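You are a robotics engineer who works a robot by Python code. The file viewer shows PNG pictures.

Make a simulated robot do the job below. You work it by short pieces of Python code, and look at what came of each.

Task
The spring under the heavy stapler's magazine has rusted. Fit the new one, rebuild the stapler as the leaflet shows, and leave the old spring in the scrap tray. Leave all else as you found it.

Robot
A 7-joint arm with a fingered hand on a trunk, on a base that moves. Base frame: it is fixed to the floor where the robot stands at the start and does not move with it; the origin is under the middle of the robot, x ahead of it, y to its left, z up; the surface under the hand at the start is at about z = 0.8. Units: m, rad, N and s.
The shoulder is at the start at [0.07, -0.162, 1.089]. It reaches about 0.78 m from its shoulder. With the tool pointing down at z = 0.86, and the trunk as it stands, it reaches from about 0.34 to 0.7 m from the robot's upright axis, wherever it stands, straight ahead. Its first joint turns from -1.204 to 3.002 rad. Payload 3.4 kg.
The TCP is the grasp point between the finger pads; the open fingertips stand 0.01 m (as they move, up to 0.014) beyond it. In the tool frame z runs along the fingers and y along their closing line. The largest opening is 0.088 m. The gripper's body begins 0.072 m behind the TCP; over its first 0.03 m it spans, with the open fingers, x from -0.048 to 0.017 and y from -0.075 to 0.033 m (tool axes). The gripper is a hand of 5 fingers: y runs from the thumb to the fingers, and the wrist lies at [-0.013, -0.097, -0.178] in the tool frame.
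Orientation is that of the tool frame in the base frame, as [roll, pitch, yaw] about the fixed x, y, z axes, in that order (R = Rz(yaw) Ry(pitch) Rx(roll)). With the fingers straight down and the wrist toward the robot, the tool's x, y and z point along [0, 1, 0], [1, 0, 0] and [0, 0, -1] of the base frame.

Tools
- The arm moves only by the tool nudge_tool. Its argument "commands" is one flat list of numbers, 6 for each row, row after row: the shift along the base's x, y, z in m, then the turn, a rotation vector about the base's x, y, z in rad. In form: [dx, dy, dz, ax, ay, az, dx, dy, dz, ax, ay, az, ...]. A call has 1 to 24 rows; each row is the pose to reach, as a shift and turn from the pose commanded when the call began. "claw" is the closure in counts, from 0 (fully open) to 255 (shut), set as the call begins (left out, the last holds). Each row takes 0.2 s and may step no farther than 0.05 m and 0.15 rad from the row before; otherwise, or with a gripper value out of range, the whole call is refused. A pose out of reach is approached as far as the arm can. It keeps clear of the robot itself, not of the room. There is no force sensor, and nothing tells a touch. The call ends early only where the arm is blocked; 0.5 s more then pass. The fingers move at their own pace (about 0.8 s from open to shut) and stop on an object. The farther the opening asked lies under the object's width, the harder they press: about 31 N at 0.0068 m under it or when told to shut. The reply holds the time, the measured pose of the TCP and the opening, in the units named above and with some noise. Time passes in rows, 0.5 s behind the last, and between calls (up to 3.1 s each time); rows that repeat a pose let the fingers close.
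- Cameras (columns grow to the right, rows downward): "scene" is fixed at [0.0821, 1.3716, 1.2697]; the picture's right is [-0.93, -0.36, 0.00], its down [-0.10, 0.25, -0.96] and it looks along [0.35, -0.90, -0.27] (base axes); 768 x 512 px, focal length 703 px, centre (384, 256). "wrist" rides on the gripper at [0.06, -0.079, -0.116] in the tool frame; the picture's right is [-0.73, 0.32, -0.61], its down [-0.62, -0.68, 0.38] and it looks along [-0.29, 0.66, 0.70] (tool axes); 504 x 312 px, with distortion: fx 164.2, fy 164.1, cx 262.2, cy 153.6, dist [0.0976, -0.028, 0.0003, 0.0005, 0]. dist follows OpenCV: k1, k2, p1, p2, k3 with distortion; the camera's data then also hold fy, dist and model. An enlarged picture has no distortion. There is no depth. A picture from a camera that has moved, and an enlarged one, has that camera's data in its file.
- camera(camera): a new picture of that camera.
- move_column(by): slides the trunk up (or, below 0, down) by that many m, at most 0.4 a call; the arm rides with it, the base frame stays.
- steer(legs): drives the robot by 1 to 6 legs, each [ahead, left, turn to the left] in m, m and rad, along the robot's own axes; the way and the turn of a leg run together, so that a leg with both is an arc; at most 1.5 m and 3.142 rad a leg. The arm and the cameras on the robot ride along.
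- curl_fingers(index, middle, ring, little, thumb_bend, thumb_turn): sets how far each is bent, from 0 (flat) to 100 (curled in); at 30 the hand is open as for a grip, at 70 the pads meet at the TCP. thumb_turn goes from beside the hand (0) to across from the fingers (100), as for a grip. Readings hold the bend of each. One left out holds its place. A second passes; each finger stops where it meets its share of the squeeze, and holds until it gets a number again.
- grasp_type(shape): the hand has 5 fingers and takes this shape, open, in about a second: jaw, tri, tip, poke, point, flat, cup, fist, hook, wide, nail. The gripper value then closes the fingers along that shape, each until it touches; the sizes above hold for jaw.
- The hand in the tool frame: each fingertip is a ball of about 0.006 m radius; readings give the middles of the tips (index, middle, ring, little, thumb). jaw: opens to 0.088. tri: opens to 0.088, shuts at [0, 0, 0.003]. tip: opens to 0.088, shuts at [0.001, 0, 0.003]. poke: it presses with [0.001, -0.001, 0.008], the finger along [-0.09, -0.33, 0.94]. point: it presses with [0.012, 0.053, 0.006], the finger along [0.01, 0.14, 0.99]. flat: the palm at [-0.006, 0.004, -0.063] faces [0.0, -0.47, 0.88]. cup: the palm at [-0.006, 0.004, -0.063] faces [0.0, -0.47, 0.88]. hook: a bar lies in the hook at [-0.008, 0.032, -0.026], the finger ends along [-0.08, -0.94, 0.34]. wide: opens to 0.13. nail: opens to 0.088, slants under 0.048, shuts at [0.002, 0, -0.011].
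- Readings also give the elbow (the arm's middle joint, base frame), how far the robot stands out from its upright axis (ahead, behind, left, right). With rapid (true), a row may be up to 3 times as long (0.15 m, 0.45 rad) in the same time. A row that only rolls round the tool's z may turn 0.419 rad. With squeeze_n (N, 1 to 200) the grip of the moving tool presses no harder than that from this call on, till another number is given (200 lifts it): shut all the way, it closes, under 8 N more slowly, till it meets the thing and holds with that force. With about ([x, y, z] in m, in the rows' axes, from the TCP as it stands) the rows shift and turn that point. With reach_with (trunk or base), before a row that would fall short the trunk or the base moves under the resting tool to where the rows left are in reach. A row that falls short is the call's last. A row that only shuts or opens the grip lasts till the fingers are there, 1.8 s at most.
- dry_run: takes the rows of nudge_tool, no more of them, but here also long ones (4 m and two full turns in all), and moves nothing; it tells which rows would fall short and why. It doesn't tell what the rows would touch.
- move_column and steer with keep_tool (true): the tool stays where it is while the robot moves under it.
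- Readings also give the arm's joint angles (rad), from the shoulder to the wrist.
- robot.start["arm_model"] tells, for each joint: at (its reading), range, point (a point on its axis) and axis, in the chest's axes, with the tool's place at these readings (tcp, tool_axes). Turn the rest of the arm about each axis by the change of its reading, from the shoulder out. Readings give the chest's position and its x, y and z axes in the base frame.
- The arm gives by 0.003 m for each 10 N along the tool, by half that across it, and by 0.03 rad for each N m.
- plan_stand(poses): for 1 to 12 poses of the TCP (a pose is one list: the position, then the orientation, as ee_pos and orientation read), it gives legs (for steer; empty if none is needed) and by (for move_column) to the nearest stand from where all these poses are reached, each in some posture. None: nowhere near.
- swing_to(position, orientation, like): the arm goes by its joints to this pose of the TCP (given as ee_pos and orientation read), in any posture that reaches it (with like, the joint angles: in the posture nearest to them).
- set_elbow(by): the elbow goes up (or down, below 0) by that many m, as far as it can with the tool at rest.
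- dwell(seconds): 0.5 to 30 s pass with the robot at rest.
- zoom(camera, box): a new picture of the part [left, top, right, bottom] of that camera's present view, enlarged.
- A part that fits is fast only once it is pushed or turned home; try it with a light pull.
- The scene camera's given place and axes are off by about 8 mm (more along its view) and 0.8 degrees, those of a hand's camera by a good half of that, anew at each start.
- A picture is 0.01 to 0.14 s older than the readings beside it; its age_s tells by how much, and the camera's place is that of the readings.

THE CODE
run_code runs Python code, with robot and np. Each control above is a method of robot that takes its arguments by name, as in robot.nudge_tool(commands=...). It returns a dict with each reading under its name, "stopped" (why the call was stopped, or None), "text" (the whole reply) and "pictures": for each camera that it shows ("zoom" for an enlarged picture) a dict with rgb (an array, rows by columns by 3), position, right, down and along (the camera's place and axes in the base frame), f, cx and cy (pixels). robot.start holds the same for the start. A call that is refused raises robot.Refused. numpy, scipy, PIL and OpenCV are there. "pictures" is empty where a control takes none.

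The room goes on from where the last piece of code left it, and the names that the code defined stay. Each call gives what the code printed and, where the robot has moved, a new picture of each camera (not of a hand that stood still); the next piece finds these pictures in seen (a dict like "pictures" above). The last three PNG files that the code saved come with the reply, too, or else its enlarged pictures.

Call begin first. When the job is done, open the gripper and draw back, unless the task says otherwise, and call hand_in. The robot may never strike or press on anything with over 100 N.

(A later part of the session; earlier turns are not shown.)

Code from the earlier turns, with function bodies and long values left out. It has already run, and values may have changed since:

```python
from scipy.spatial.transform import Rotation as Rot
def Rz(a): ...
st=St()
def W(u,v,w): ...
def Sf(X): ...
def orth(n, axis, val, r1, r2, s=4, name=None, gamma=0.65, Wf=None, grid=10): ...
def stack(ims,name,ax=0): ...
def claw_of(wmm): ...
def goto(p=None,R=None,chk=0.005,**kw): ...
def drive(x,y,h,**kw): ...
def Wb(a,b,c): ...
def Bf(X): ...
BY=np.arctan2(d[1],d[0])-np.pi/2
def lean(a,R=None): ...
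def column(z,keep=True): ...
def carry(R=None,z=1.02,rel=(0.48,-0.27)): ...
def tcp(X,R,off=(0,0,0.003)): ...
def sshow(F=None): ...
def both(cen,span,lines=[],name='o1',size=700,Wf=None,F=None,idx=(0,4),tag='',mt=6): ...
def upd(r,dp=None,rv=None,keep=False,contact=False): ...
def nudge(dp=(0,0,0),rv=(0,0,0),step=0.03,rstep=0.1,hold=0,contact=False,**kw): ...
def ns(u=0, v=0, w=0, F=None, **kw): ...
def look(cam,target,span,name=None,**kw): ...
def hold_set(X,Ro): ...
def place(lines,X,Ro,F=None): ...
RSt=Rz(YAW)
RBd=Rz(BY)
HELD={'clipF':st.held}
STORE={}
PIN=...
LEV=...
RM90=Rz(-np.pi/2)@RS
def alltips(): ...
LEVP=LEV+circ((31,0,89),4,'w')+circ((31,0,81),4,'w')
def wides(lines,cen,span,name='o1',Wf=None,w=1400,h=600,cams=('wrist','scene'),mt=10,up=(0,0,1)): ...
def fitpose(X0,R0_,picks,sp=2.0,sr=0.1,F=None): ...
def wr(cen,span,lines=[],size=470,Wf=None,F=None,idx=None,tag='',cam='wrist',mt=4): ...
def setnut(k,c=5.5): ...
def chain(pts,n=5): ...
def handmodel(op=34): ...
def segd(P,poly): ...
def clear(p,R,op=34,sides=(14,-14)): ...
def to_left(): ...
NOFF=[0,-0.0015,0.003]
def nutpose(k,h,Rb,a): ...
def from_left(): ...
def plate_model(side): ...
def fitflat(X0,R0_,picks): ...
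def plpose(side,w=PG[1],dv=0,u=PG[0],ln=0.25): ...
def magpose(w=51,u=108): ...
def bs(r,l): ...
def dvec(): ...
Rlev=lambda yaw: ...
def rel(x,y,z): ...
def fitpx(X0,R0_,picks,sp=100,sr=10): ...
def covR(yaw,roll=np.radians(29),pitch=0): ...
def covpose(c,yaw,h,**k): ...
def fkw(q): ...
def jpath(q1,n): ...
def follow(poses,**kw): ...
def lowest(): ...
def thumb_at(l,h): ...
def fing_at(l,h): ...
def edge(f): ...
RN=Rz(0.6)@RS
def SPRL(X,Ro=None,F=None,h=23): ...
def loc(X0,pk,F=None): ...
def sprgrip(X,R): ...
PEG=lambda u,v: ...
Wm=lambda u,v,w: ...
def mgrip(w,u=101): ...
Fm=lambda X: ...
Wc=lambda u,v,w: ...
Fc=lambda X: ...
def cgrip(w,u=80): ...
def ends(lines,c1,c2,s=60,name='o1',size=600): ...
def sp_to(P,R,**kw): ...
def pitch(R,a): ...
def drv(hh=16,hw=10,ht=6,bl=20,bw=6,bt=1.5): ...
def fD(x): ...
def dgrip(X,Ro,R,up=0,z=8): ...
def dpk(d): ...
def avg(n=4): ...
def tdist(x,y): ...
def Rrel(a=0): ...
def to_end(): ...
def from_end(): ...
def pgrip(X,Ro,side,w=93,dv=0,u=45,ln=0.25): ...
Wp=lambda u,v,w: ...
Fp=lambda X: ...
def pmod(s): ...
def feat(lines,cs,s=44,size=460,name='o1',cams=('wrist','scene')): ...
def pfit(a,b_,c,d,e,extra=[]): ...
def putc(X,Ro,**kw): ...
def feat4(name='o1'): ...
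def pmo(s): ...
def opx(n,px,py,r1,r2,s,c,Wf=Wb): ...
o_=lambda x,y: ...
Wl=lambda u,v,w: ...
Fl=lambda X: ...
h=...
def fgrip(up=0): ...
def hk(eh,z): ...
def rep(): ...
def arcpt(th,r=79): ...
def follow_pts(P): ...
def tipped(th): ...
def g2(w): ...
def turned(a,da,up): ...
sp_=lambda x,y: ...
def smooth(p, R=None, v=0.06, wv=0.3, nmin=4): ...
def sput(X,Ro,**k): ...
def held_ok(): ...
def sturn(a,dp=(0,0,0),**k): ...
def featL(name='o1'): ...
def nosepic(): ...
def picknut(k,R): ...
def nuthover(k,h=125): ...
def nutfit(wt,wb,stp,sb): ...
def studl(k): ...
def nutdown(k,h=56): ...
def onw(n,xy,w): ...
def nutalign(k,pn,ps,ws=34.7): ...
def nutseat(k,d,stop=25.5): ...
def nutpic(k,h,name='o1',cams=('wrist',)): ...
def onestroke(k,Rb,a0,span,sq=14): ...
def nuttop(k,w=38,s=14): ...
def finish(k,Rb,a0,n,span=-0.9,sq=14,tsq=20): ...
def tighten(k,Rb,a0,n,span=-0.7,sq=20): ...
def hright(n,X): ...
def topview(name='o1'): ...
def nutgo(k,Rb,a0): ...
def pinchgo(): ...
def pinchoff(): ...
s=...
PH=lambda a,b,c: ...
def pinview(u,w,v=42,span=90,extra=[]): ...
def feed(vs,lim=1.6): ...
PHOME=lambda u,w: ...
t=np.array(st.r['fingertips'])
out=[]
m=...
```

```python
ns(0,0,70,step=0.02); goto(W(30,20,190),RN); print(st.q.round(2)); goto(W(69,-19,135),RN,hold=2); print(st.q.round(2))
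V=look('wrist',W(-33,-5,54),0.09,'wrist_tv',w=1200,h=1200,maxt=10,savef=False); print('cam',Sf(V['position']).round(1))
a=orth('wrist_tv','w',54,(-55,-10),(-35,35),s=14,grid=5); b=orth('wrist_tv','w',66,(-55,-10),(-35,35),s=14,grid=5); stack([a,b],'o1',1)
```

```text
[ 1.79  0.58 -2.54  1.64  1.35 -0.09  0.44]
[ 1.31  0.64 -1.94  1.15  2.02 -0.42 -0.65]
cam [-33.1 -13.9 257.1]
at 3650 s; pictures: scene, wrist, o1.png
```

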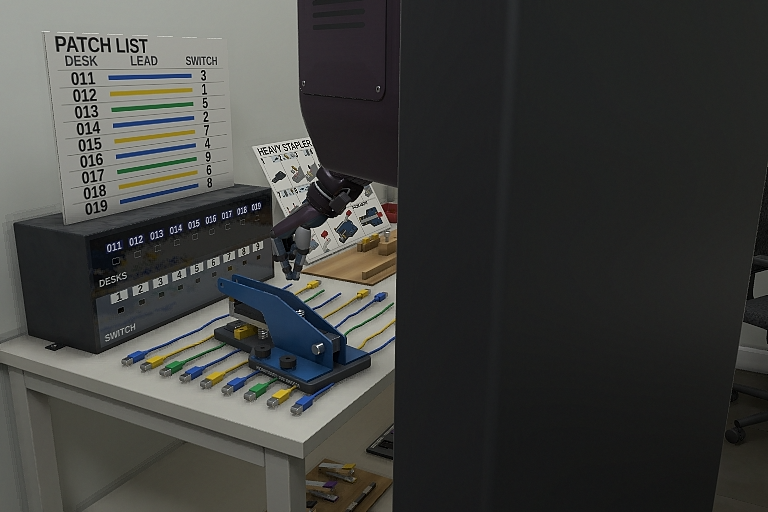

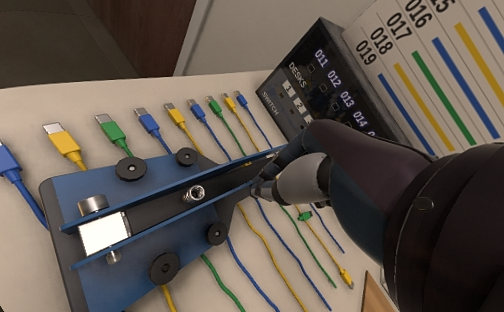

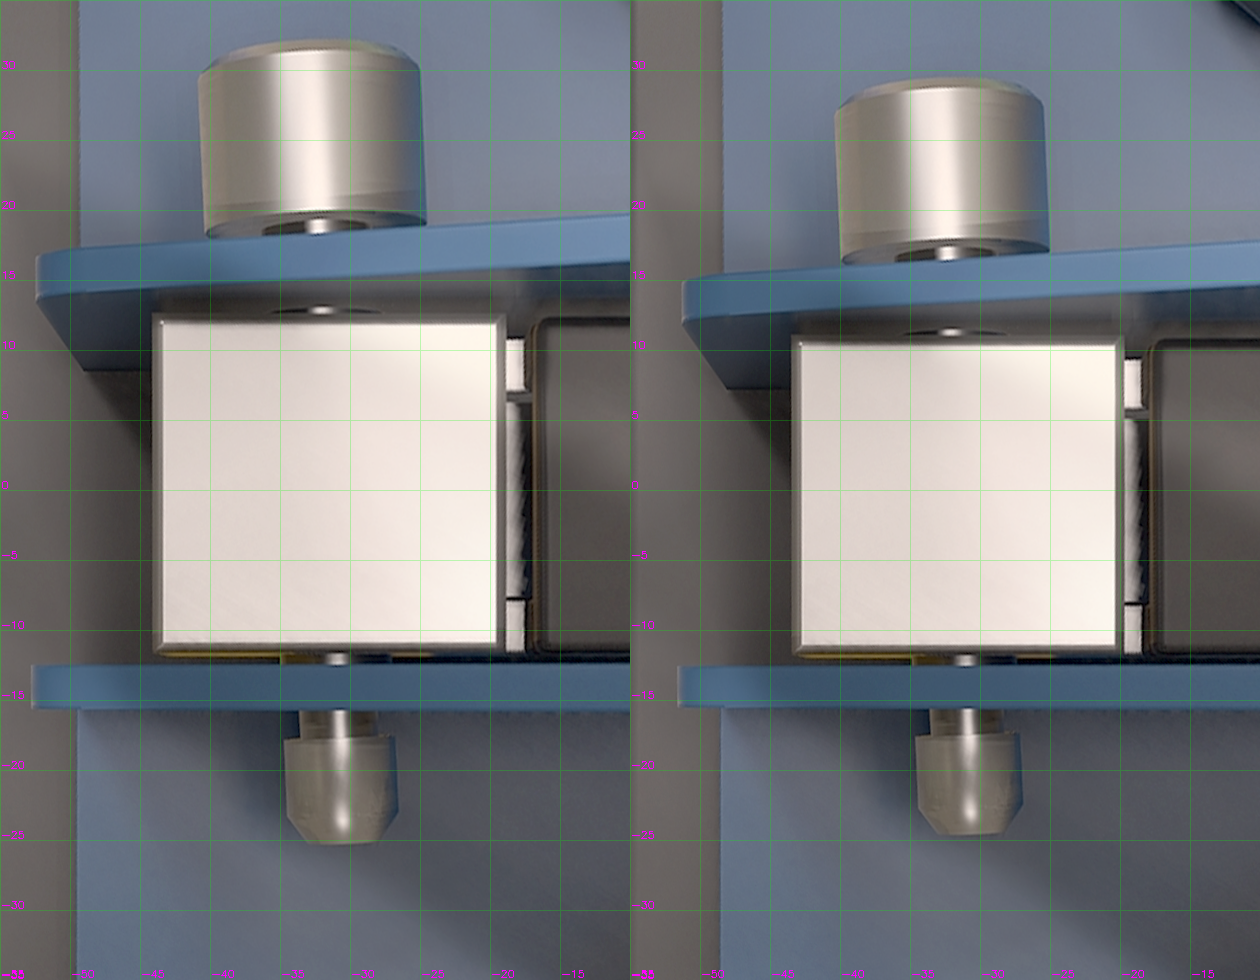

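```python
ns(0,0,50,step=0.02); Rq_=lean(0.58)
goto(W(-10,50,170),Rq_); print(st.q.round(2)); nudge(claw=claw_of(28),hold=1)
PP=lambda u,v,w,R=None: tcp(W(u,v,w),Rq_ if R is None else R,(0.0007,0,0.003))
goto(PP(-33,45,80),Rq_); goto(PP(-33.3,40,54),Rq_,step=0.01); goto(PP(-33.3,27.3,53.8),Rq_,step=0.004,hold=2); sshow(); print((st.dev@RSt*1000).round(1))
both((-33,22,54),60,place(PIN,W(-32.3,3.3,53.6),Rz(0.04)@RSt),idx=(0,4),size=800)
```

```text
[ 1.54  0.33 -2.32  1.89  0.52 -1.4   1.57]
tcp [-33.2  28.7  56.4] idx [-13.7  26.2  53.3] mid [-36.   45.2  93.9] th [-53.8  27.3  53.6] w 25.8 q [ 1.22  0.33 -2.34  1.62  0.27 -1.32  1.61]
[ 0.2  0.9 -0.8]
at 3662 s; pictures: scene, wrist, o1.png
```

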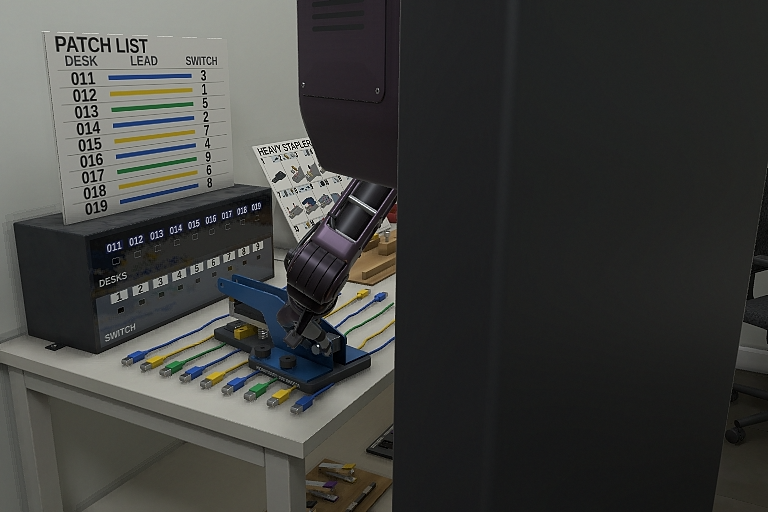

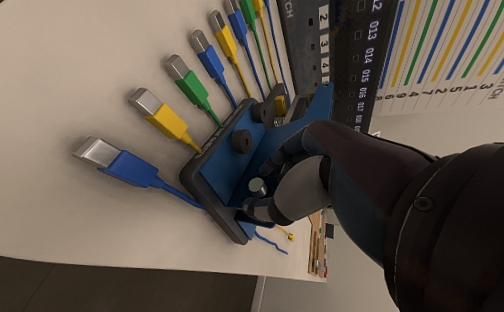

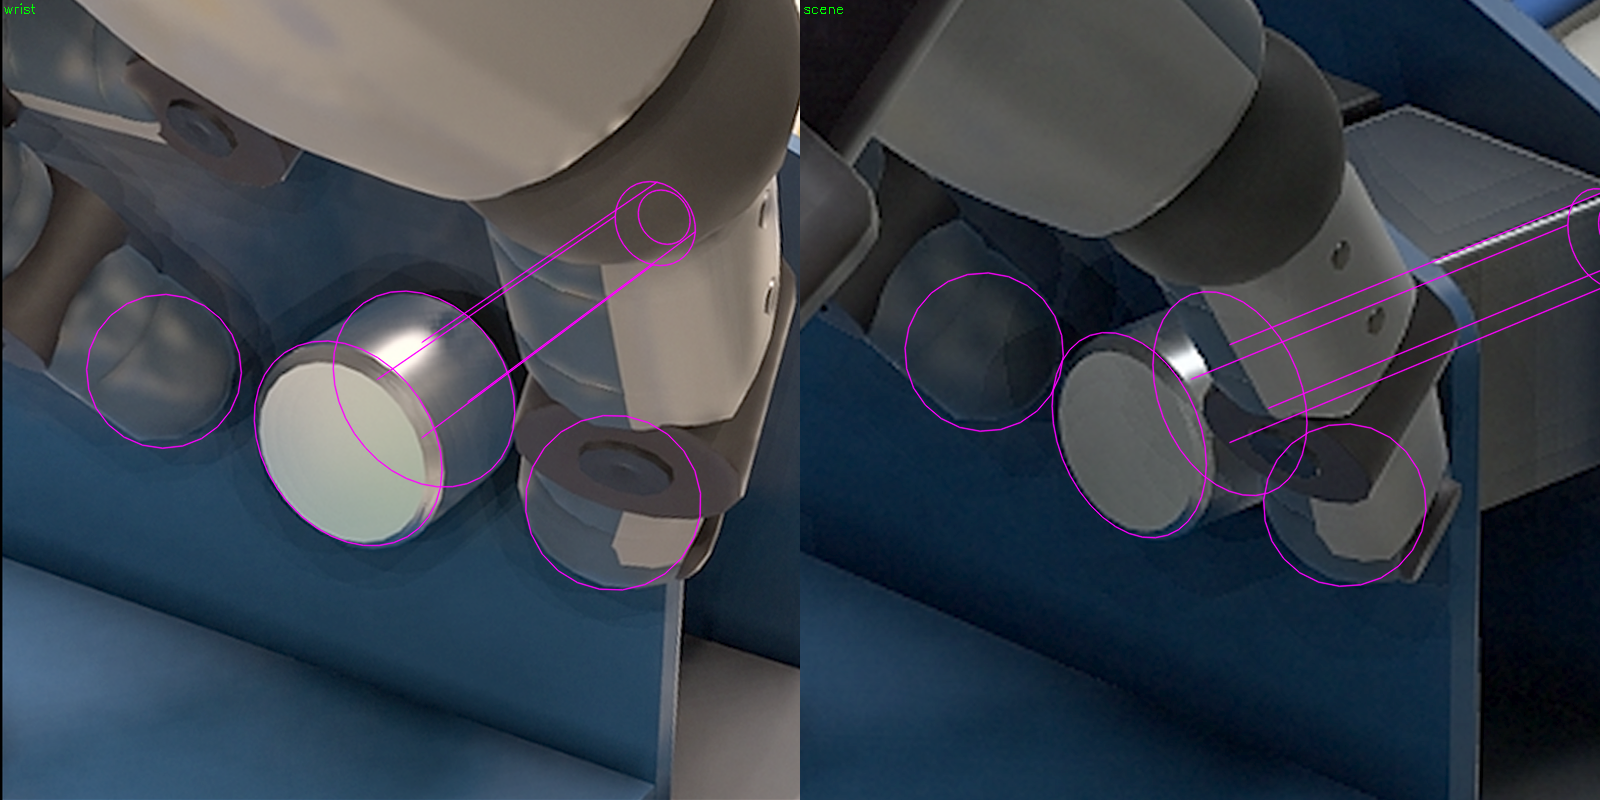

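```python
nudge(claw=claw_of(21),hold=1,contact=True); nudge(claw=255,squeeze_n=9,hold=5,contact=True); print(st.w); sshow()
hold_set(W(-32.3,3.3,53.6),RSt)
ns(0,1.2,0,hold=1,contact=True); ns(2.3,0,-0.4,step=0.001,hold=2,contact=True); print((st.dev@RSt*1000).round(1))
feed([2,0.5,-0.7,-1.7],lim=1.3); sshow()
both((-33,22,54),60,PHOME(-32.2,53.6),idx=(),size=800)
```

```text
0.0114
tcp [-33.2  28.7  56.4] idx [-21.6  26.6  53.8] mid [-35.7  49.2 100.4] th [-44.3  27.2  54. ] w 11.4 q [ 1.22  0.33 -2.34  1.62  0.27 -1.32  1.61]
[-0.4 -0.   0.8]
2 [-0.2  0.4  1.4] 10.8
0.5 [-1.2 -0.6 -0.1] 10.8
-0.7 [-1.2  0.3 -0.1] 10.8
-1.7 [-1.2  1.1 -0.1] 10.8
tcp [-30.9  23.7  56. ] idx [-19.9  22.2  53.9] mid [-33.1  45.  100.9] th [-42.5  23.1  52.3] w 10.8 q [ 1.18  0.37 -2.28  1.61  0.24 -1.31  1.56]
at 3670 s; pictures: scene, wrist, o1.png
```

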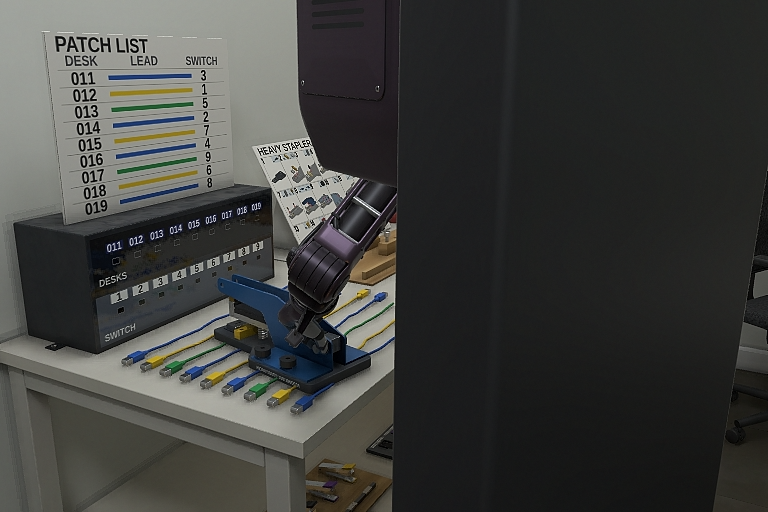

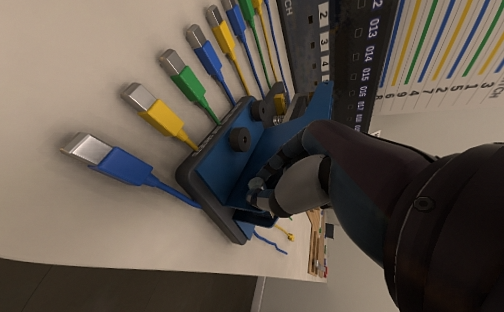

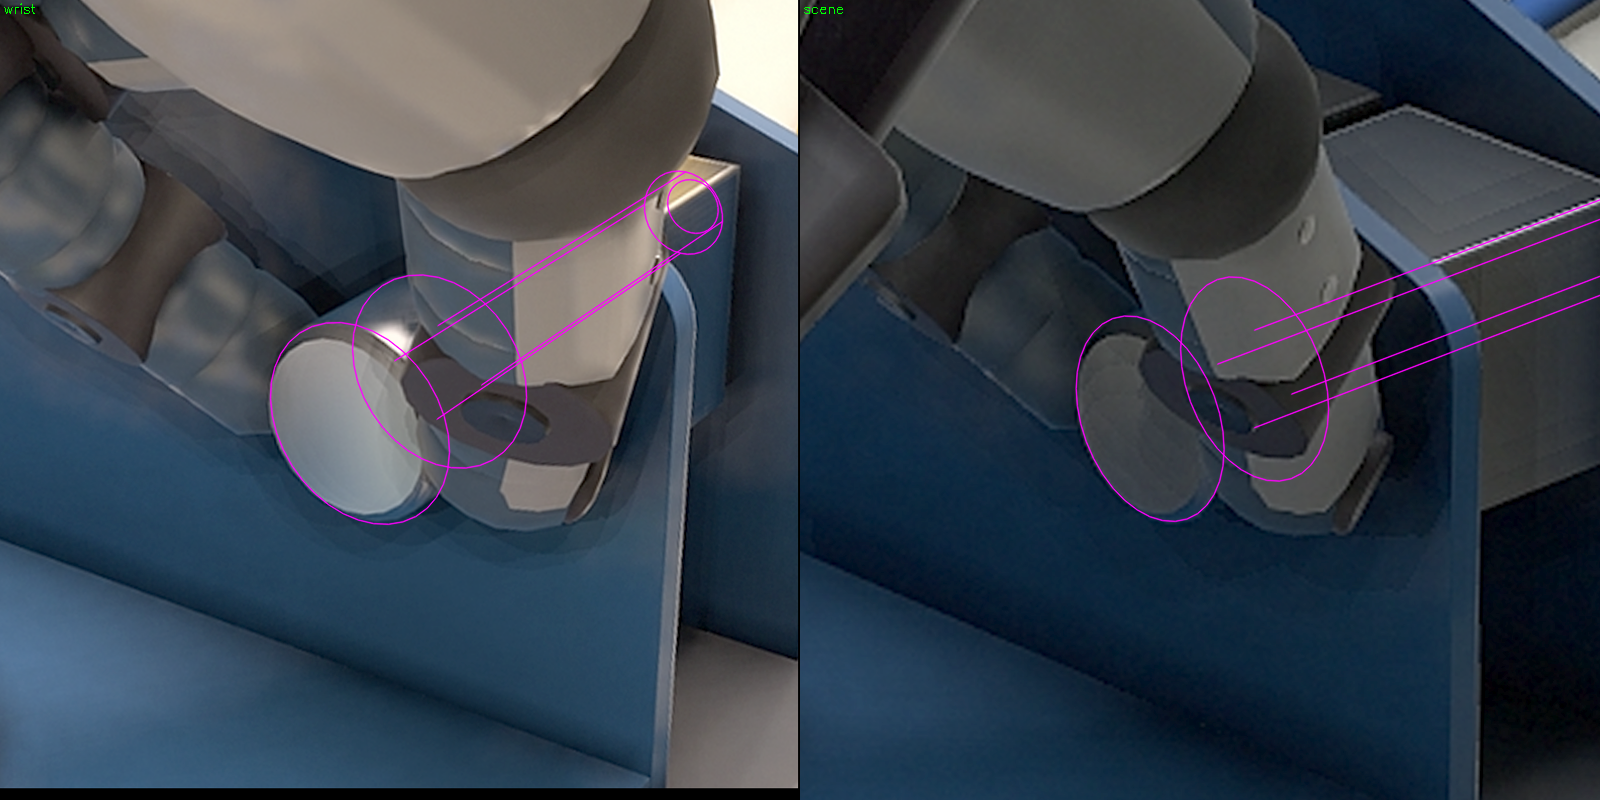

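```python
ns(-1.2,0.7,0,contact=True); nudge(claw=claw_of(27),hold=4,contact=True); ns(0,18,0,step=0.004,hold=1)
def pushpin(u,w,v0=40,v1=32):
    nudge(claw=255,squeeze_n=6,hold=4); t=np.array(st.r['fingertips']); mid=lambda: Sf(st.p+st.R@((t[0]+t[4])/2))
    m=mid(); ns(u-m[0],v0-m[1],w-m[2],hold=1); out=[]
    for v in np.arange(v0-3,v1-0.1,-1.2):
        ns(0,v-mid()[1],0,step=0.001,hold=2,contact=True); d=st.dev@RSt*1000; out.append((round(v,1),d.round(1).tolist()))
        if d[1]>1.4: break
    print(out); ns(0,10,0,step=0.004,contact=True)
pushpin(-32.2,53.6)
ns(0,10,45,step=0.01); ns(0,0,60,step=0.02); goto(W(45,0,175),RN); goto(W(69,-19,135),RN,hold=2); print(st.q.round(2))
V=look('wrist',W(-33,-5,54),0.09,'wrist_tv',w=1200,h=1200,maxt=10,savef=False); print('cam',Sf(V['position']).round(1))
a=orth('wrist_tv','w',54,(-55,-10),(-35,35),s=14,grid=5); b=wr((-33,15,54),60,PHOME(-32.2,53.6),size=700,cam='scene',mt=6); stack([a,b],'o1',1)
```

```text
[(np.float64(37.0), [-0.2, 0.2, -0.0]), (np.float64(35.8), [-0.0, 0.7, 0.4]), (np.float64(34.6), [0.6, 1.1, 0.2]), (np.float64(33.4), [0.0, 1.0, 0.3]), (np.float64(32.2), [-1.3, 1.0, -0.5])]
SHORT [-4.7858  6.5754 -0.777 ] 0.06647447255259537
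time_s: 3689.2
ee_pos: [0.5604, 0.4494, 0.9737]
orientation: [-3.13, 0.048, 1.774]
grip_width: 0.0001
shape: tip
bend: [70.0, 100.0, 100.0, 100.0, 70.0, 100.0]
fingertips: [[0.0025, 0.003, 0.0022], [-0.007, -0.0022, -0.0483], [-0.0211, -0.0031, -0.055], [-0.0314, -0.0047, -0.0591], [-0.0009, -0.0032, 0.0021]]
joint angles: [1.709, 0.559, -2.534, 1.527, 1.335, -0.072, 0.435]
elbow: [0.295, 0.422, 1.3498]
out of reach, approached as far as the arm can: row 9 (row 9: joint 3 at its end (1 is at the shoulder); short by 0.008 m and 0.07 rad)
joints allow a turn about the tool's z of: [0.0, 0.0]
trunk travel left (down, up): [-0.822, 0.118]
robot x, y, heading: [0.1908, 0.8713, -0.603]
stands out: [0.594, 0.261, 0.261, 0.39]
chest position: [0.1891, 0.8708, 1.3369]
chest axes: [[0.8233, -0.5676, -0.0009], [0.5676, 0.8233, 0.0019], [-0.0003, -0.0021, 1.0]]
Traceback (most recent call last):
  File "code378", line 10, in <module>
    ns(0,10,45,step=0.01); ns(0,0,60,step=0.02); goto(W(45,0,175),RN); goto(W(69,-19,135),RN,hold=2); print(st.q.round(2))
                                                 ~~~~^^^^^^^^^^^^^^^^
  File "code29", line 9, in goto
    print('SHORT',(st.p-p)*1000,er); print(r['text']); raise Short()
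                                                       ^^^^^^^^^^^^^
Short
at 3689 s; pictures: scene, wrist
```

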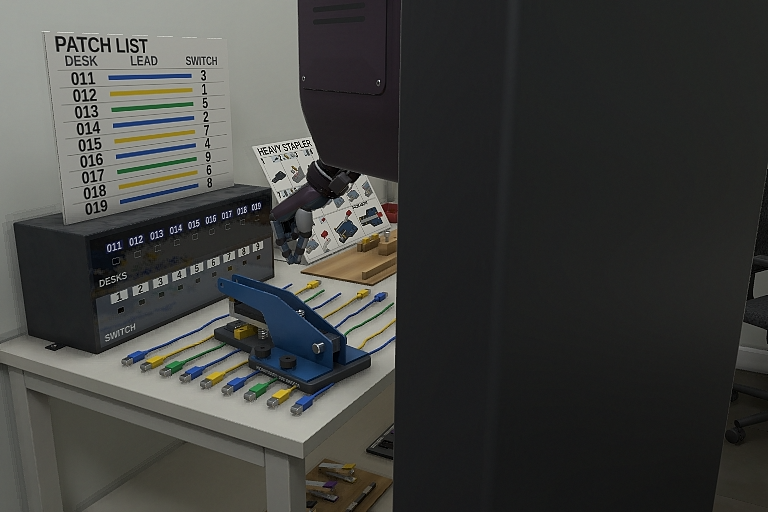

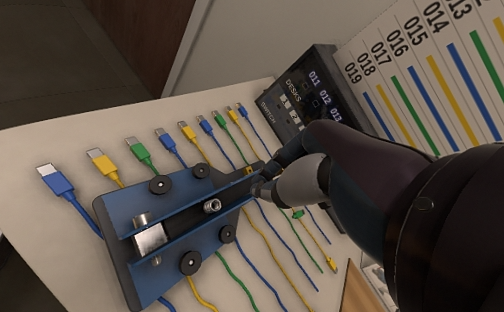

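```python
upd(robot.set_elbow(by=-0.05)); print(st.q.round(2)); goto(W(69,-19,135),RN,hold=2); print(st.q.round(2))
V=look('wrist',W(-33,-5,54),0.09,'wrist_tv',w=1200,h=1200,maxt=10,savef=False); print('cam',Sf(V['position']).round(1))
a=orth('wrist_tv','w',54,(-55,-10),(-35,35),s=14,grid=5); b=wr((-33,15,54),60,PHOME(-32.2,53.6),size=700,cam='scene',mt=6); stack([a,b],'o1',1)
```

```text
[ 1.71  0.68 -2.35  1.6   1.47 -0.26  0.21]
[ 1.41  0.67 -2.    1.24  2.   -0.44 -0.56]
cam [-33.  -13.5 256.1]
at 3691 s; pictures: scene, wrist, o1.png
```

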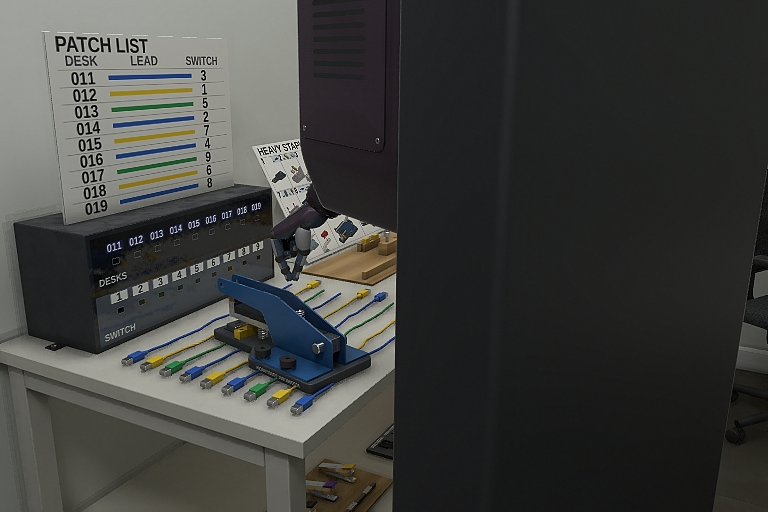

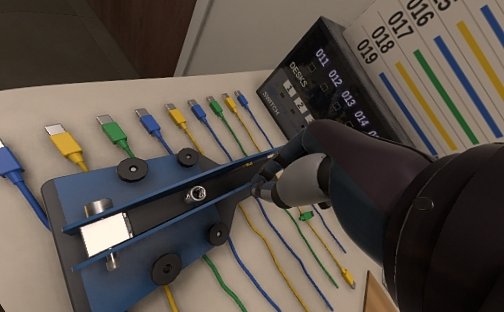

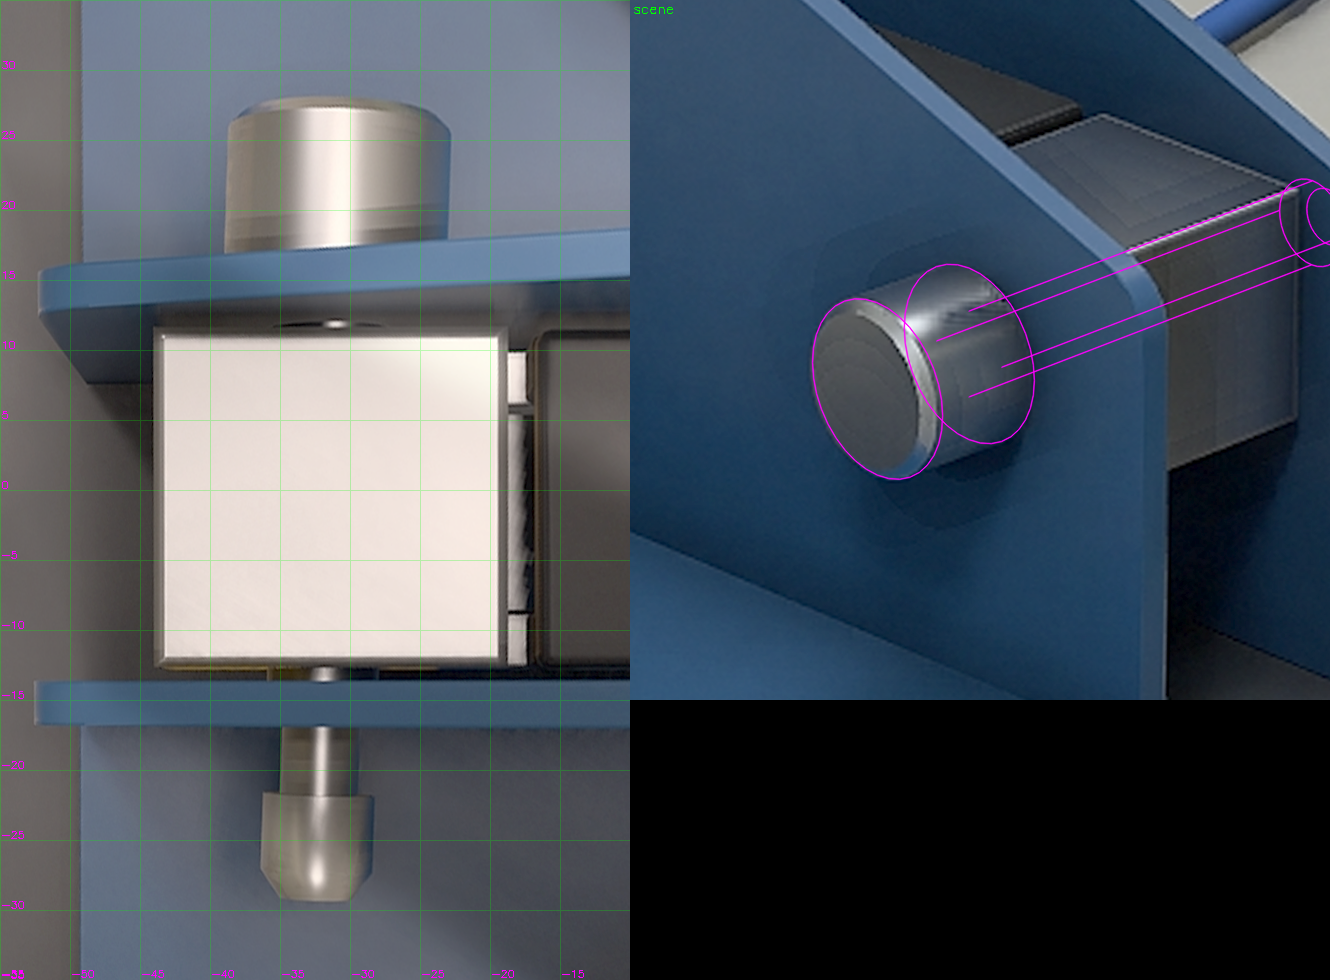

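```python
ns(0,0,80,step=0.02)
print(np.round(LEVP,1).tolist()); print([(np.min(l,0).round(1).tolist(),np.max(l,0).round(1).tolist()) for l in LEV])
s=STORE['lever']; print(s.keys()); print(Bf(s['tool'][0]).round(1),Bf(s['obj'][0]).round(1),s['base'],s['q'].round(2)); print((RBd.T@s['obj'][1]).round(3)); print((RBd.T@s['tool'][1]).round(3))
print(Bf(s['rest'][0]).round(1),(RBd.T@s['rest'][1]).round(3)); h=HELD['lever']; print((h[0]*1000).round(1),h[1].round(3))
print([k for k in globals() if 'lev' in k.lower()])
print(np.degrees(BY))
```

```text
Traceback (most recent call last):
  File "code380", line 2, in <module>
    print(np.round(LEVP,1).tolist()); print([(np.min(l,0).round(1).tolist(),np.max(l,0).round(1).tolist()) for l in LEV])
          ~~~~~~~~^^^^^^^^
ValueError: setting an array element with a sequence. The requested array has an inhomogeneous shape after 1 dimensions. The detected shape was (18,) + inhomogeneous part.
at 3693 s; pictures: scene, wrist
```

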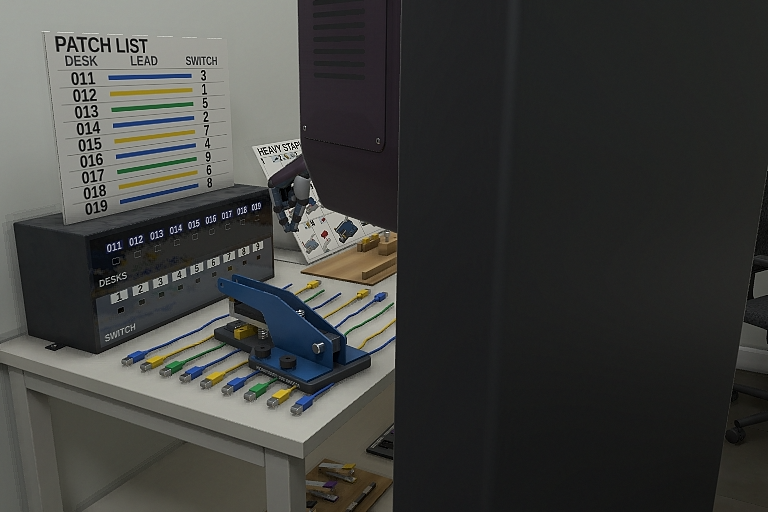

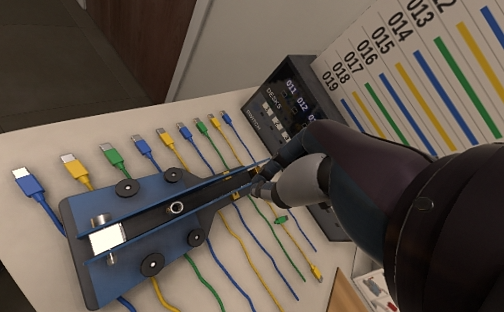

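```python
for l in LEVP: print(np.round(l,1).tolist() if len(l)<16 else ('circ',np.min(l,0).round(1).tolist(),np.max(l,0).round(1).tolist()))
print(len(LEV))
s=STORE['lever']; print(s.keys()); print(Bf(s['tool'][0]).round(1),Bf(s['obj'][0]).round(1),s['base'],s['q'].round(2)); print((RBd.T@s['obj'][1]).round(3)); print((RBd.T@s['tool'][1]).round(3))
print(Bf(s['rest'][0]).round(1),(RBd.T@s['rest'][1]).round(3)); h=HELD['lever']; print((h[0]*1000).round(1),h[1].round(3))
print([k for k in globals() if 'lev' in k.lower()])
print(np.degrees(BY))
```

```text
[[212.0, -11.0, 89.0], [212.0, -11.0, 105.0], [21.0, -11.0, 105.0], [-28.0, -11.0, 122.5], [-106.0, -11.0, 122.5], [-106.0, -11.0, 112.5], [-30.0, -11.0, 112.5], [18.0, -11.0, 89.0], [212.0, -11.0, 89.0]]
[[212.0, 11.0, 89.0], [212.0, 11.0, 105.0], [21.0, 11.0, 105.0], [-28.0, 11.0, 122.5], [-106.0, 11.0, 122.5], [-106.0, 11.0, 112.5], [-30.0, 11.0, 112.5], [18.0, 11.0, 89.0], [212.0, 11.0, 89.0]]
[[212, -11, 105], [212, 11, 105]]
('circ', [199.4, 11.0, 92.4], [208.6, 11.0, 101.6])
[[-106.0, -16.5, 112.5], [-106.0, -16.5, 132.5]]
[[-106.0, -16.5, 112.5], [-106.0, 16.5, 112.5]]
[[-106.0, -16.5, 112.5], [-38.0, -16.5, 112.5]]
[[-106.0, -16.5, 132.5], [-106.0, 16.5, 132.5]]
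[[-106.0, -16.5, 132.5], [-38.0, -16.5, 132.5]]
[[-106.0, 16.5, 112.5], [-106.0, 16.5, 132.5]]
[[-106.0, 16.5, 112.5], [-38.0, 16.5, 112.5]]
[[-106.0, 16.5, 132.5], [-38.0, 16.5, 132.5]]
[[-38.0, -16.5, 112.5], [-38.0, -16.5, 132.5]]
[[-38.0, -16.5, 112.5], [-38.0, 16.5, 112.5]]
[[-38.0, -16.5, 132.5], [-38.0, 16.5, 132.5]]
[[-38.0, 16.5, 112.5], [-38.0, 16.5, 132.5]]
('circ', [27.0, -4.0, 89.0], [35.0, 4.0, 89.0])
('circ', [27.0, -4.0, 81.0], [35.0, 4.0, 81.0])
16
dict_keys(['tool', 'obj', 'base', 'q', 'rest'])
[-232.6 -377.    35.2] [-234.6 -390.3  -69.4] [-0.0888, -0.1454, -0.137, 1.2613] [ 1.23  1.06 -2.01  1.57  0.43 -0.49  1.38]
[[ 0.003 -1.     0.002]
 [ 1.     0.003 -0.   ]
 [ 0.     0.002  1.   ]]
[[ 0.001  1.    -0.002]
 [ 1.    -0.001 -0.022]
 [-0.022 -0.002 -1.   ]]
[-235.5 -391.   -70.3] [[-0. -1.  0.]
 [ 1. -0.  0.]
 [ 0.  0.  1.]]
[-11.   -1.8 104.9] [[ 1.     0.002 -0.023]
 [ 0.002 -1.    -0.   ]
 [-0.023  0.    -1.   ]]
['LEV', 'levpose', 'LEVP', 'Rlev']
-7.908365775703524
at 3693 s; pictures: none, as the robot has not moved
```

```python
carry(Rrel(0),z=1.04); drive(0.08,0.80,-0.135); upd(robot.grasp_type(shape='tri'),keep=True); nudge(claw=claw_of(40),hold=1)
drive(-0.09,-0.15,-0.135); column(1.27); print(st.q.round(2),Bf(st.p).round(0))
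Xl,Rl=STORE['lever']['rest']; Rtl=Rl@RSt.T@RM90
LG=lambda u,w,X=None,R=None: tcp((Xl if X is None else X)+(Rl if R is None else R)@np.array([u,0,w])/1000,(Rl if R is None else R)@RSt.T@RM90,NOFF)
goto(LG(13,190),Rtl,hold=2); print(st.q.round(2))
wides(place(LEVP,Xl,Rl,Bf),(-235,-330,30),360,Wf=Wb,w=1600,h=500,up=tuple(RBd@[1,0,0]))
```

```text
[ 1.88  1.24 -2.14  2.08  0.93 -0.9   1.1 ] [-247. -330.  240.]
[ 1.59  1.18 -2.18  1.8   0.69 -0.58  1.2 ]
at 3709 s; pictures: scene, wrist, o1.png
```

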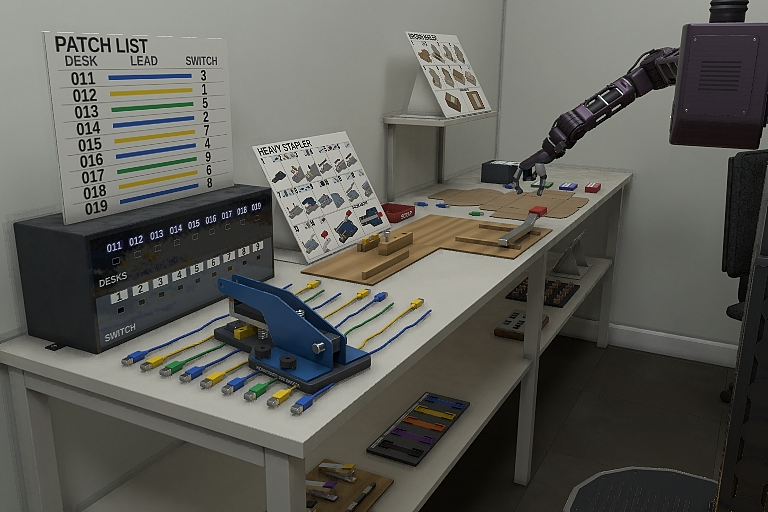

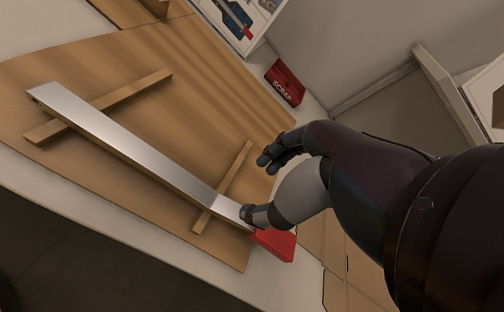

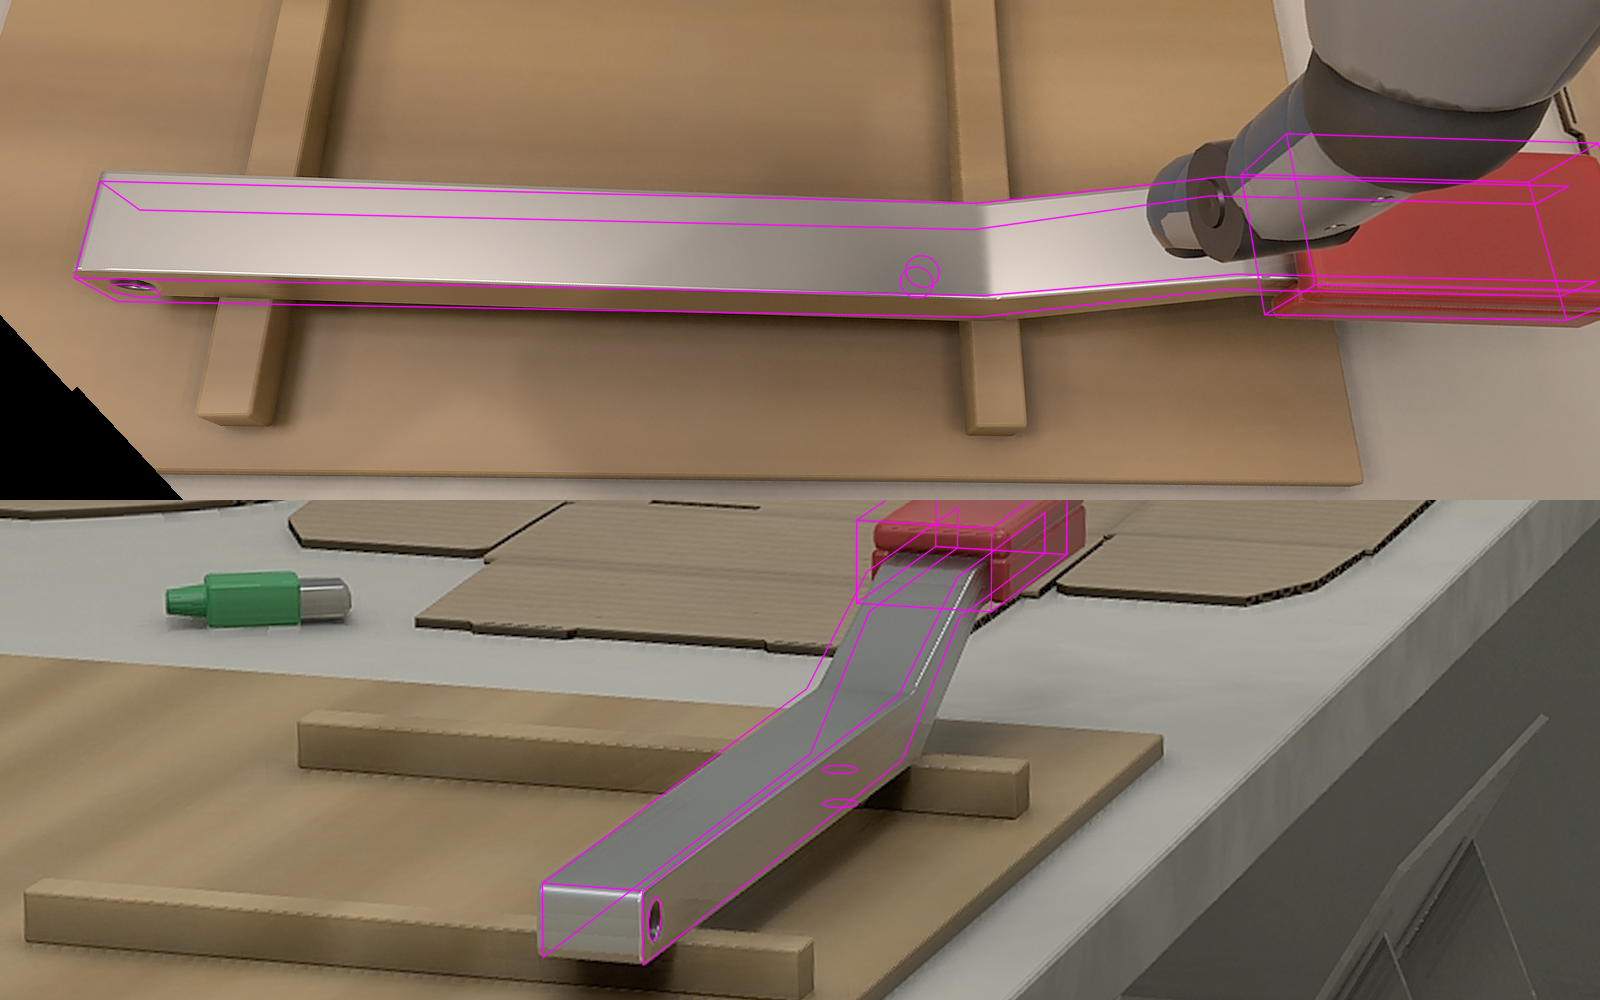

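```python
Xl2,Rl2=fitpose(Xl,Rl,[((212,-11,105),'wristW',(103,174)),((212,11,105),'wristW',(77,271)),((21,11,105),'wristW',(999,298)),((21,-11,105),'wristW',(984,203))],sp=3,sr=0.02,F=RBd)
yw=Rot.from_matrix(Rl2@Rl.T).as_rotvec()[2]; P13=Xl2+Rl2@np.array([13,0,100])/1000; P13[2]=(Xl+Rl@np.array([13,0,100])/1000)[2]
Rl=Rz(yw)@Rl; Xl=P13-Rl@np.array([13,0,100])/1000; Rtl=Rl@RSt.T@RM90; print(Bf(Xl).round(1),yw)
nudge(claw=claw_of(36),hold=1); goto(LG(14,130),Rtl,step=0.02); goto(LG(14,100),Rtl,step=0.006,hold=2); print((st.dev@RBd*1000).round(1)); sshow(Bf); alltips()
both(tuple(Bf(P13)),80,place(LEVP,Xl,Rl,Bf),Wf=Wb,F=Bf,idx=(0,1,4))
```

```text
shift [-1.43 -0.81 -0.09] rot deg [ 1.02  0.6  -0.11] res mm [ 0.05 -0.03 -0.08  0.13 -0.92 -0.39  0.95  0.26]
[-235.9 -393.6  -70.3] -0.0018514294403217334
[ 0.7  0.5 -0.6]
tcp [-234.1 -379.4   32.5] idx [-210.1 -372.6   27.4] mid [-211.2 -386.7   29.6] th [-259.3 -379.4   29.4] w 33.0 q [ 1.24  1.06 -2.05  1.57  0.41 -0.46  1.44]
[[6.9, 24.0, 5.0], [-7.2, 22.9, 2.8], [-20.5, -5.8, -46.6], [-31.9, -7.3, -52.3], [-0.1, -25.2, 3.1]] [53.0, 54.0, 95.0, 96.0, 55.0, 100.0]
at 3713 s; pictures: scene, wrist, o1.png
```

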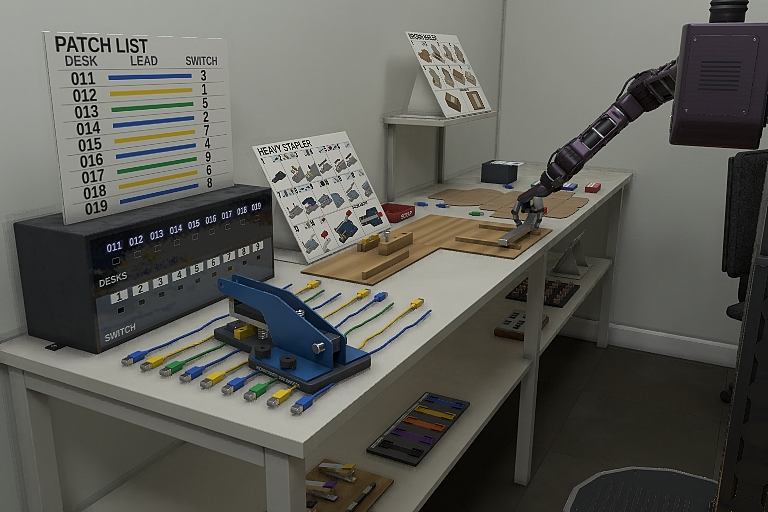

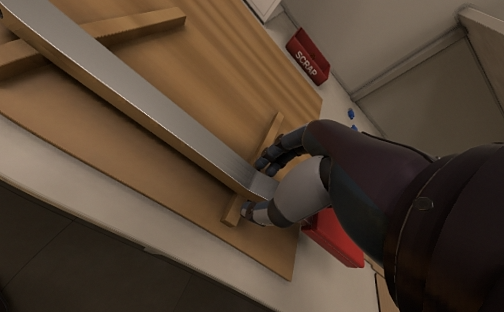

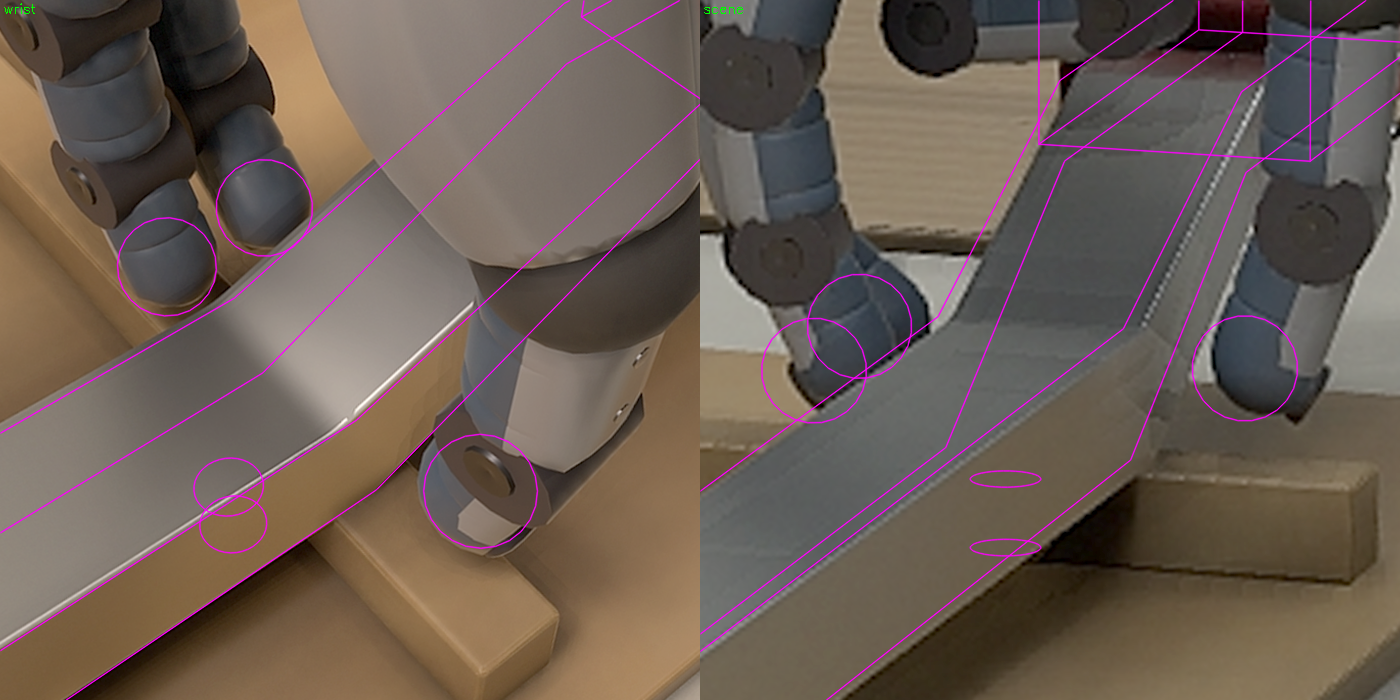

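```python
ns(-0.5,0,0,F=BY); nudge(claw=claw_of(27),hold=1,contact=True); nudge(claw=255,squeeze_n=20,hold=5,contact=True); print(st.w); alltips()
bs(84,82); bs(81,79)
both(tuple(Bf(P13)+[0,-15,10]),90,place(LEVP,Xl,Rl,Bf),Wf=Wb,F=Bf,idx=(0,1,2,3,4))
```

```text
0.0161
[[6.9, 14.2, 3.5], [-8.3, 13.7, 2.8], [-20.9, -5.9, -54.4], [-29.4, -7.0, -57.9], [0.0, -15.5, 1.7]] [63.0, 63.0, 100.0, 100.0, 61.0, 100.0]
(84, 82) [-20.4  -8.1 -42.7] [-29.1  -7.3 -48.4] [63.0, 63.0, 93.0, 93.0, 61.0, 100.0] [ 0.9 -0.1 -0.7]
(81, 79) [-21.2  -9.1 -33.9] [-29.   -8.3 -40.3] [63.0, 63.0, 88.0, 88.0, 61.0, 100.0] [ 0.9 -0.1 -0.7]
at 3718 s; pictures: scene, wrist, o1.png
```

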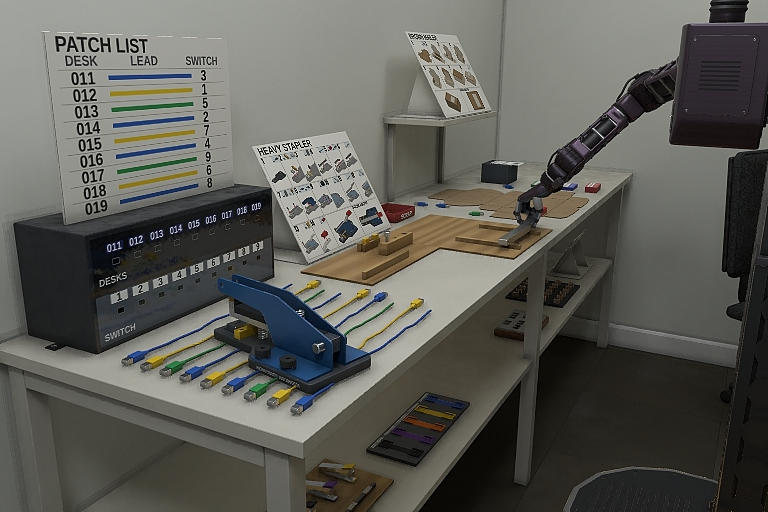

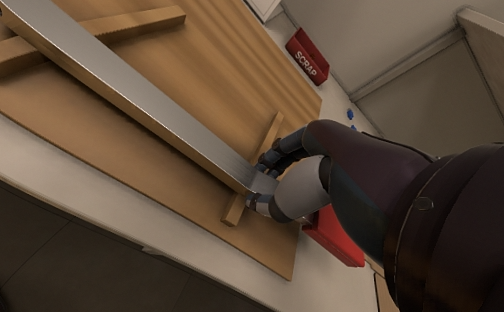

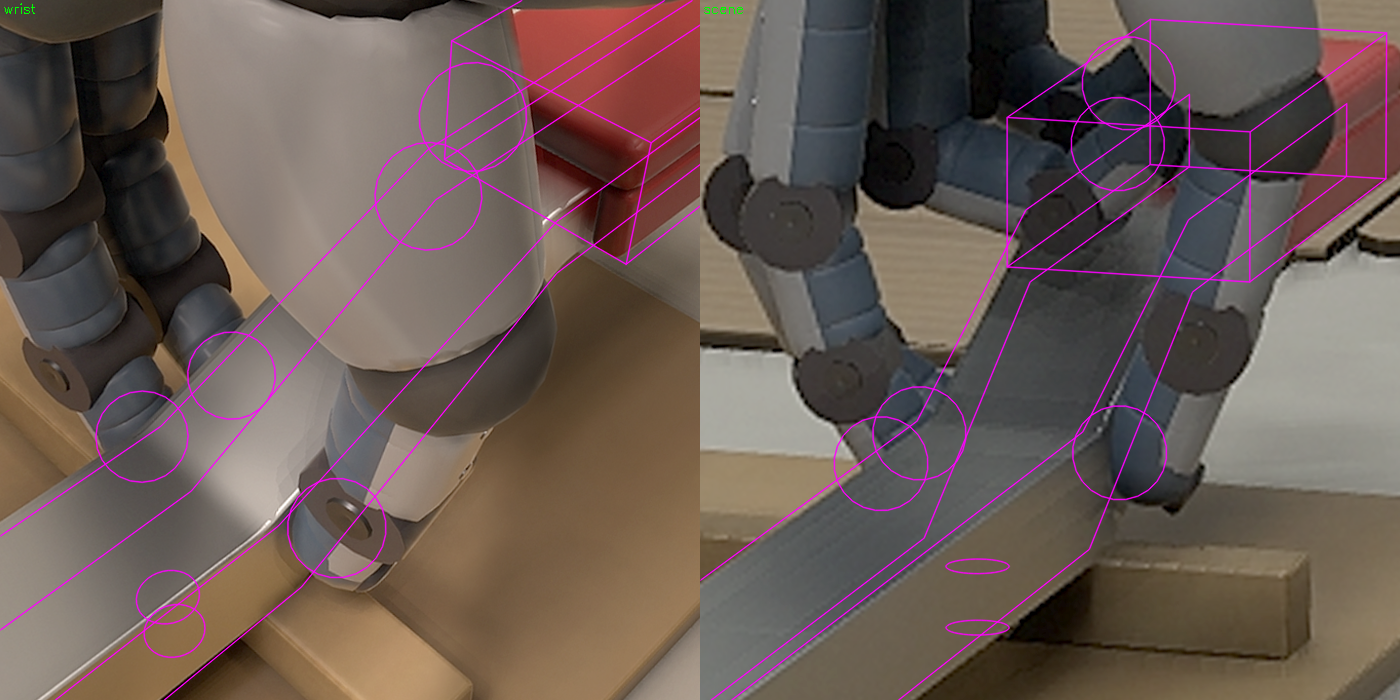

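```python
bs(83,81); bs(83,81)
both(tuple(Bf(P13)+[0,-15,10]),90,place(LEVP,Xl,Rl,Bf),Wf=Wb,F=Bf,idx=(2,3))
```

```text
(83, 81) [-21.4 -12.4 -26.4] [-27.6  -9.9 -33.1] [63.0, 63.0, 84.0, 85.0, 61.0, 100.0] [ 0.9 -0.1 -0.7]
(83, 81) [-21.3 -11.1 -21. ] [-29.5  -9.4 -26.3] [62.0, 62.0, 82.0, 82.0, 61.0, 100.0] [ 0.4 -1.1  0. ]
at 3720 s; pictures: scene, wrist, o1.png
```

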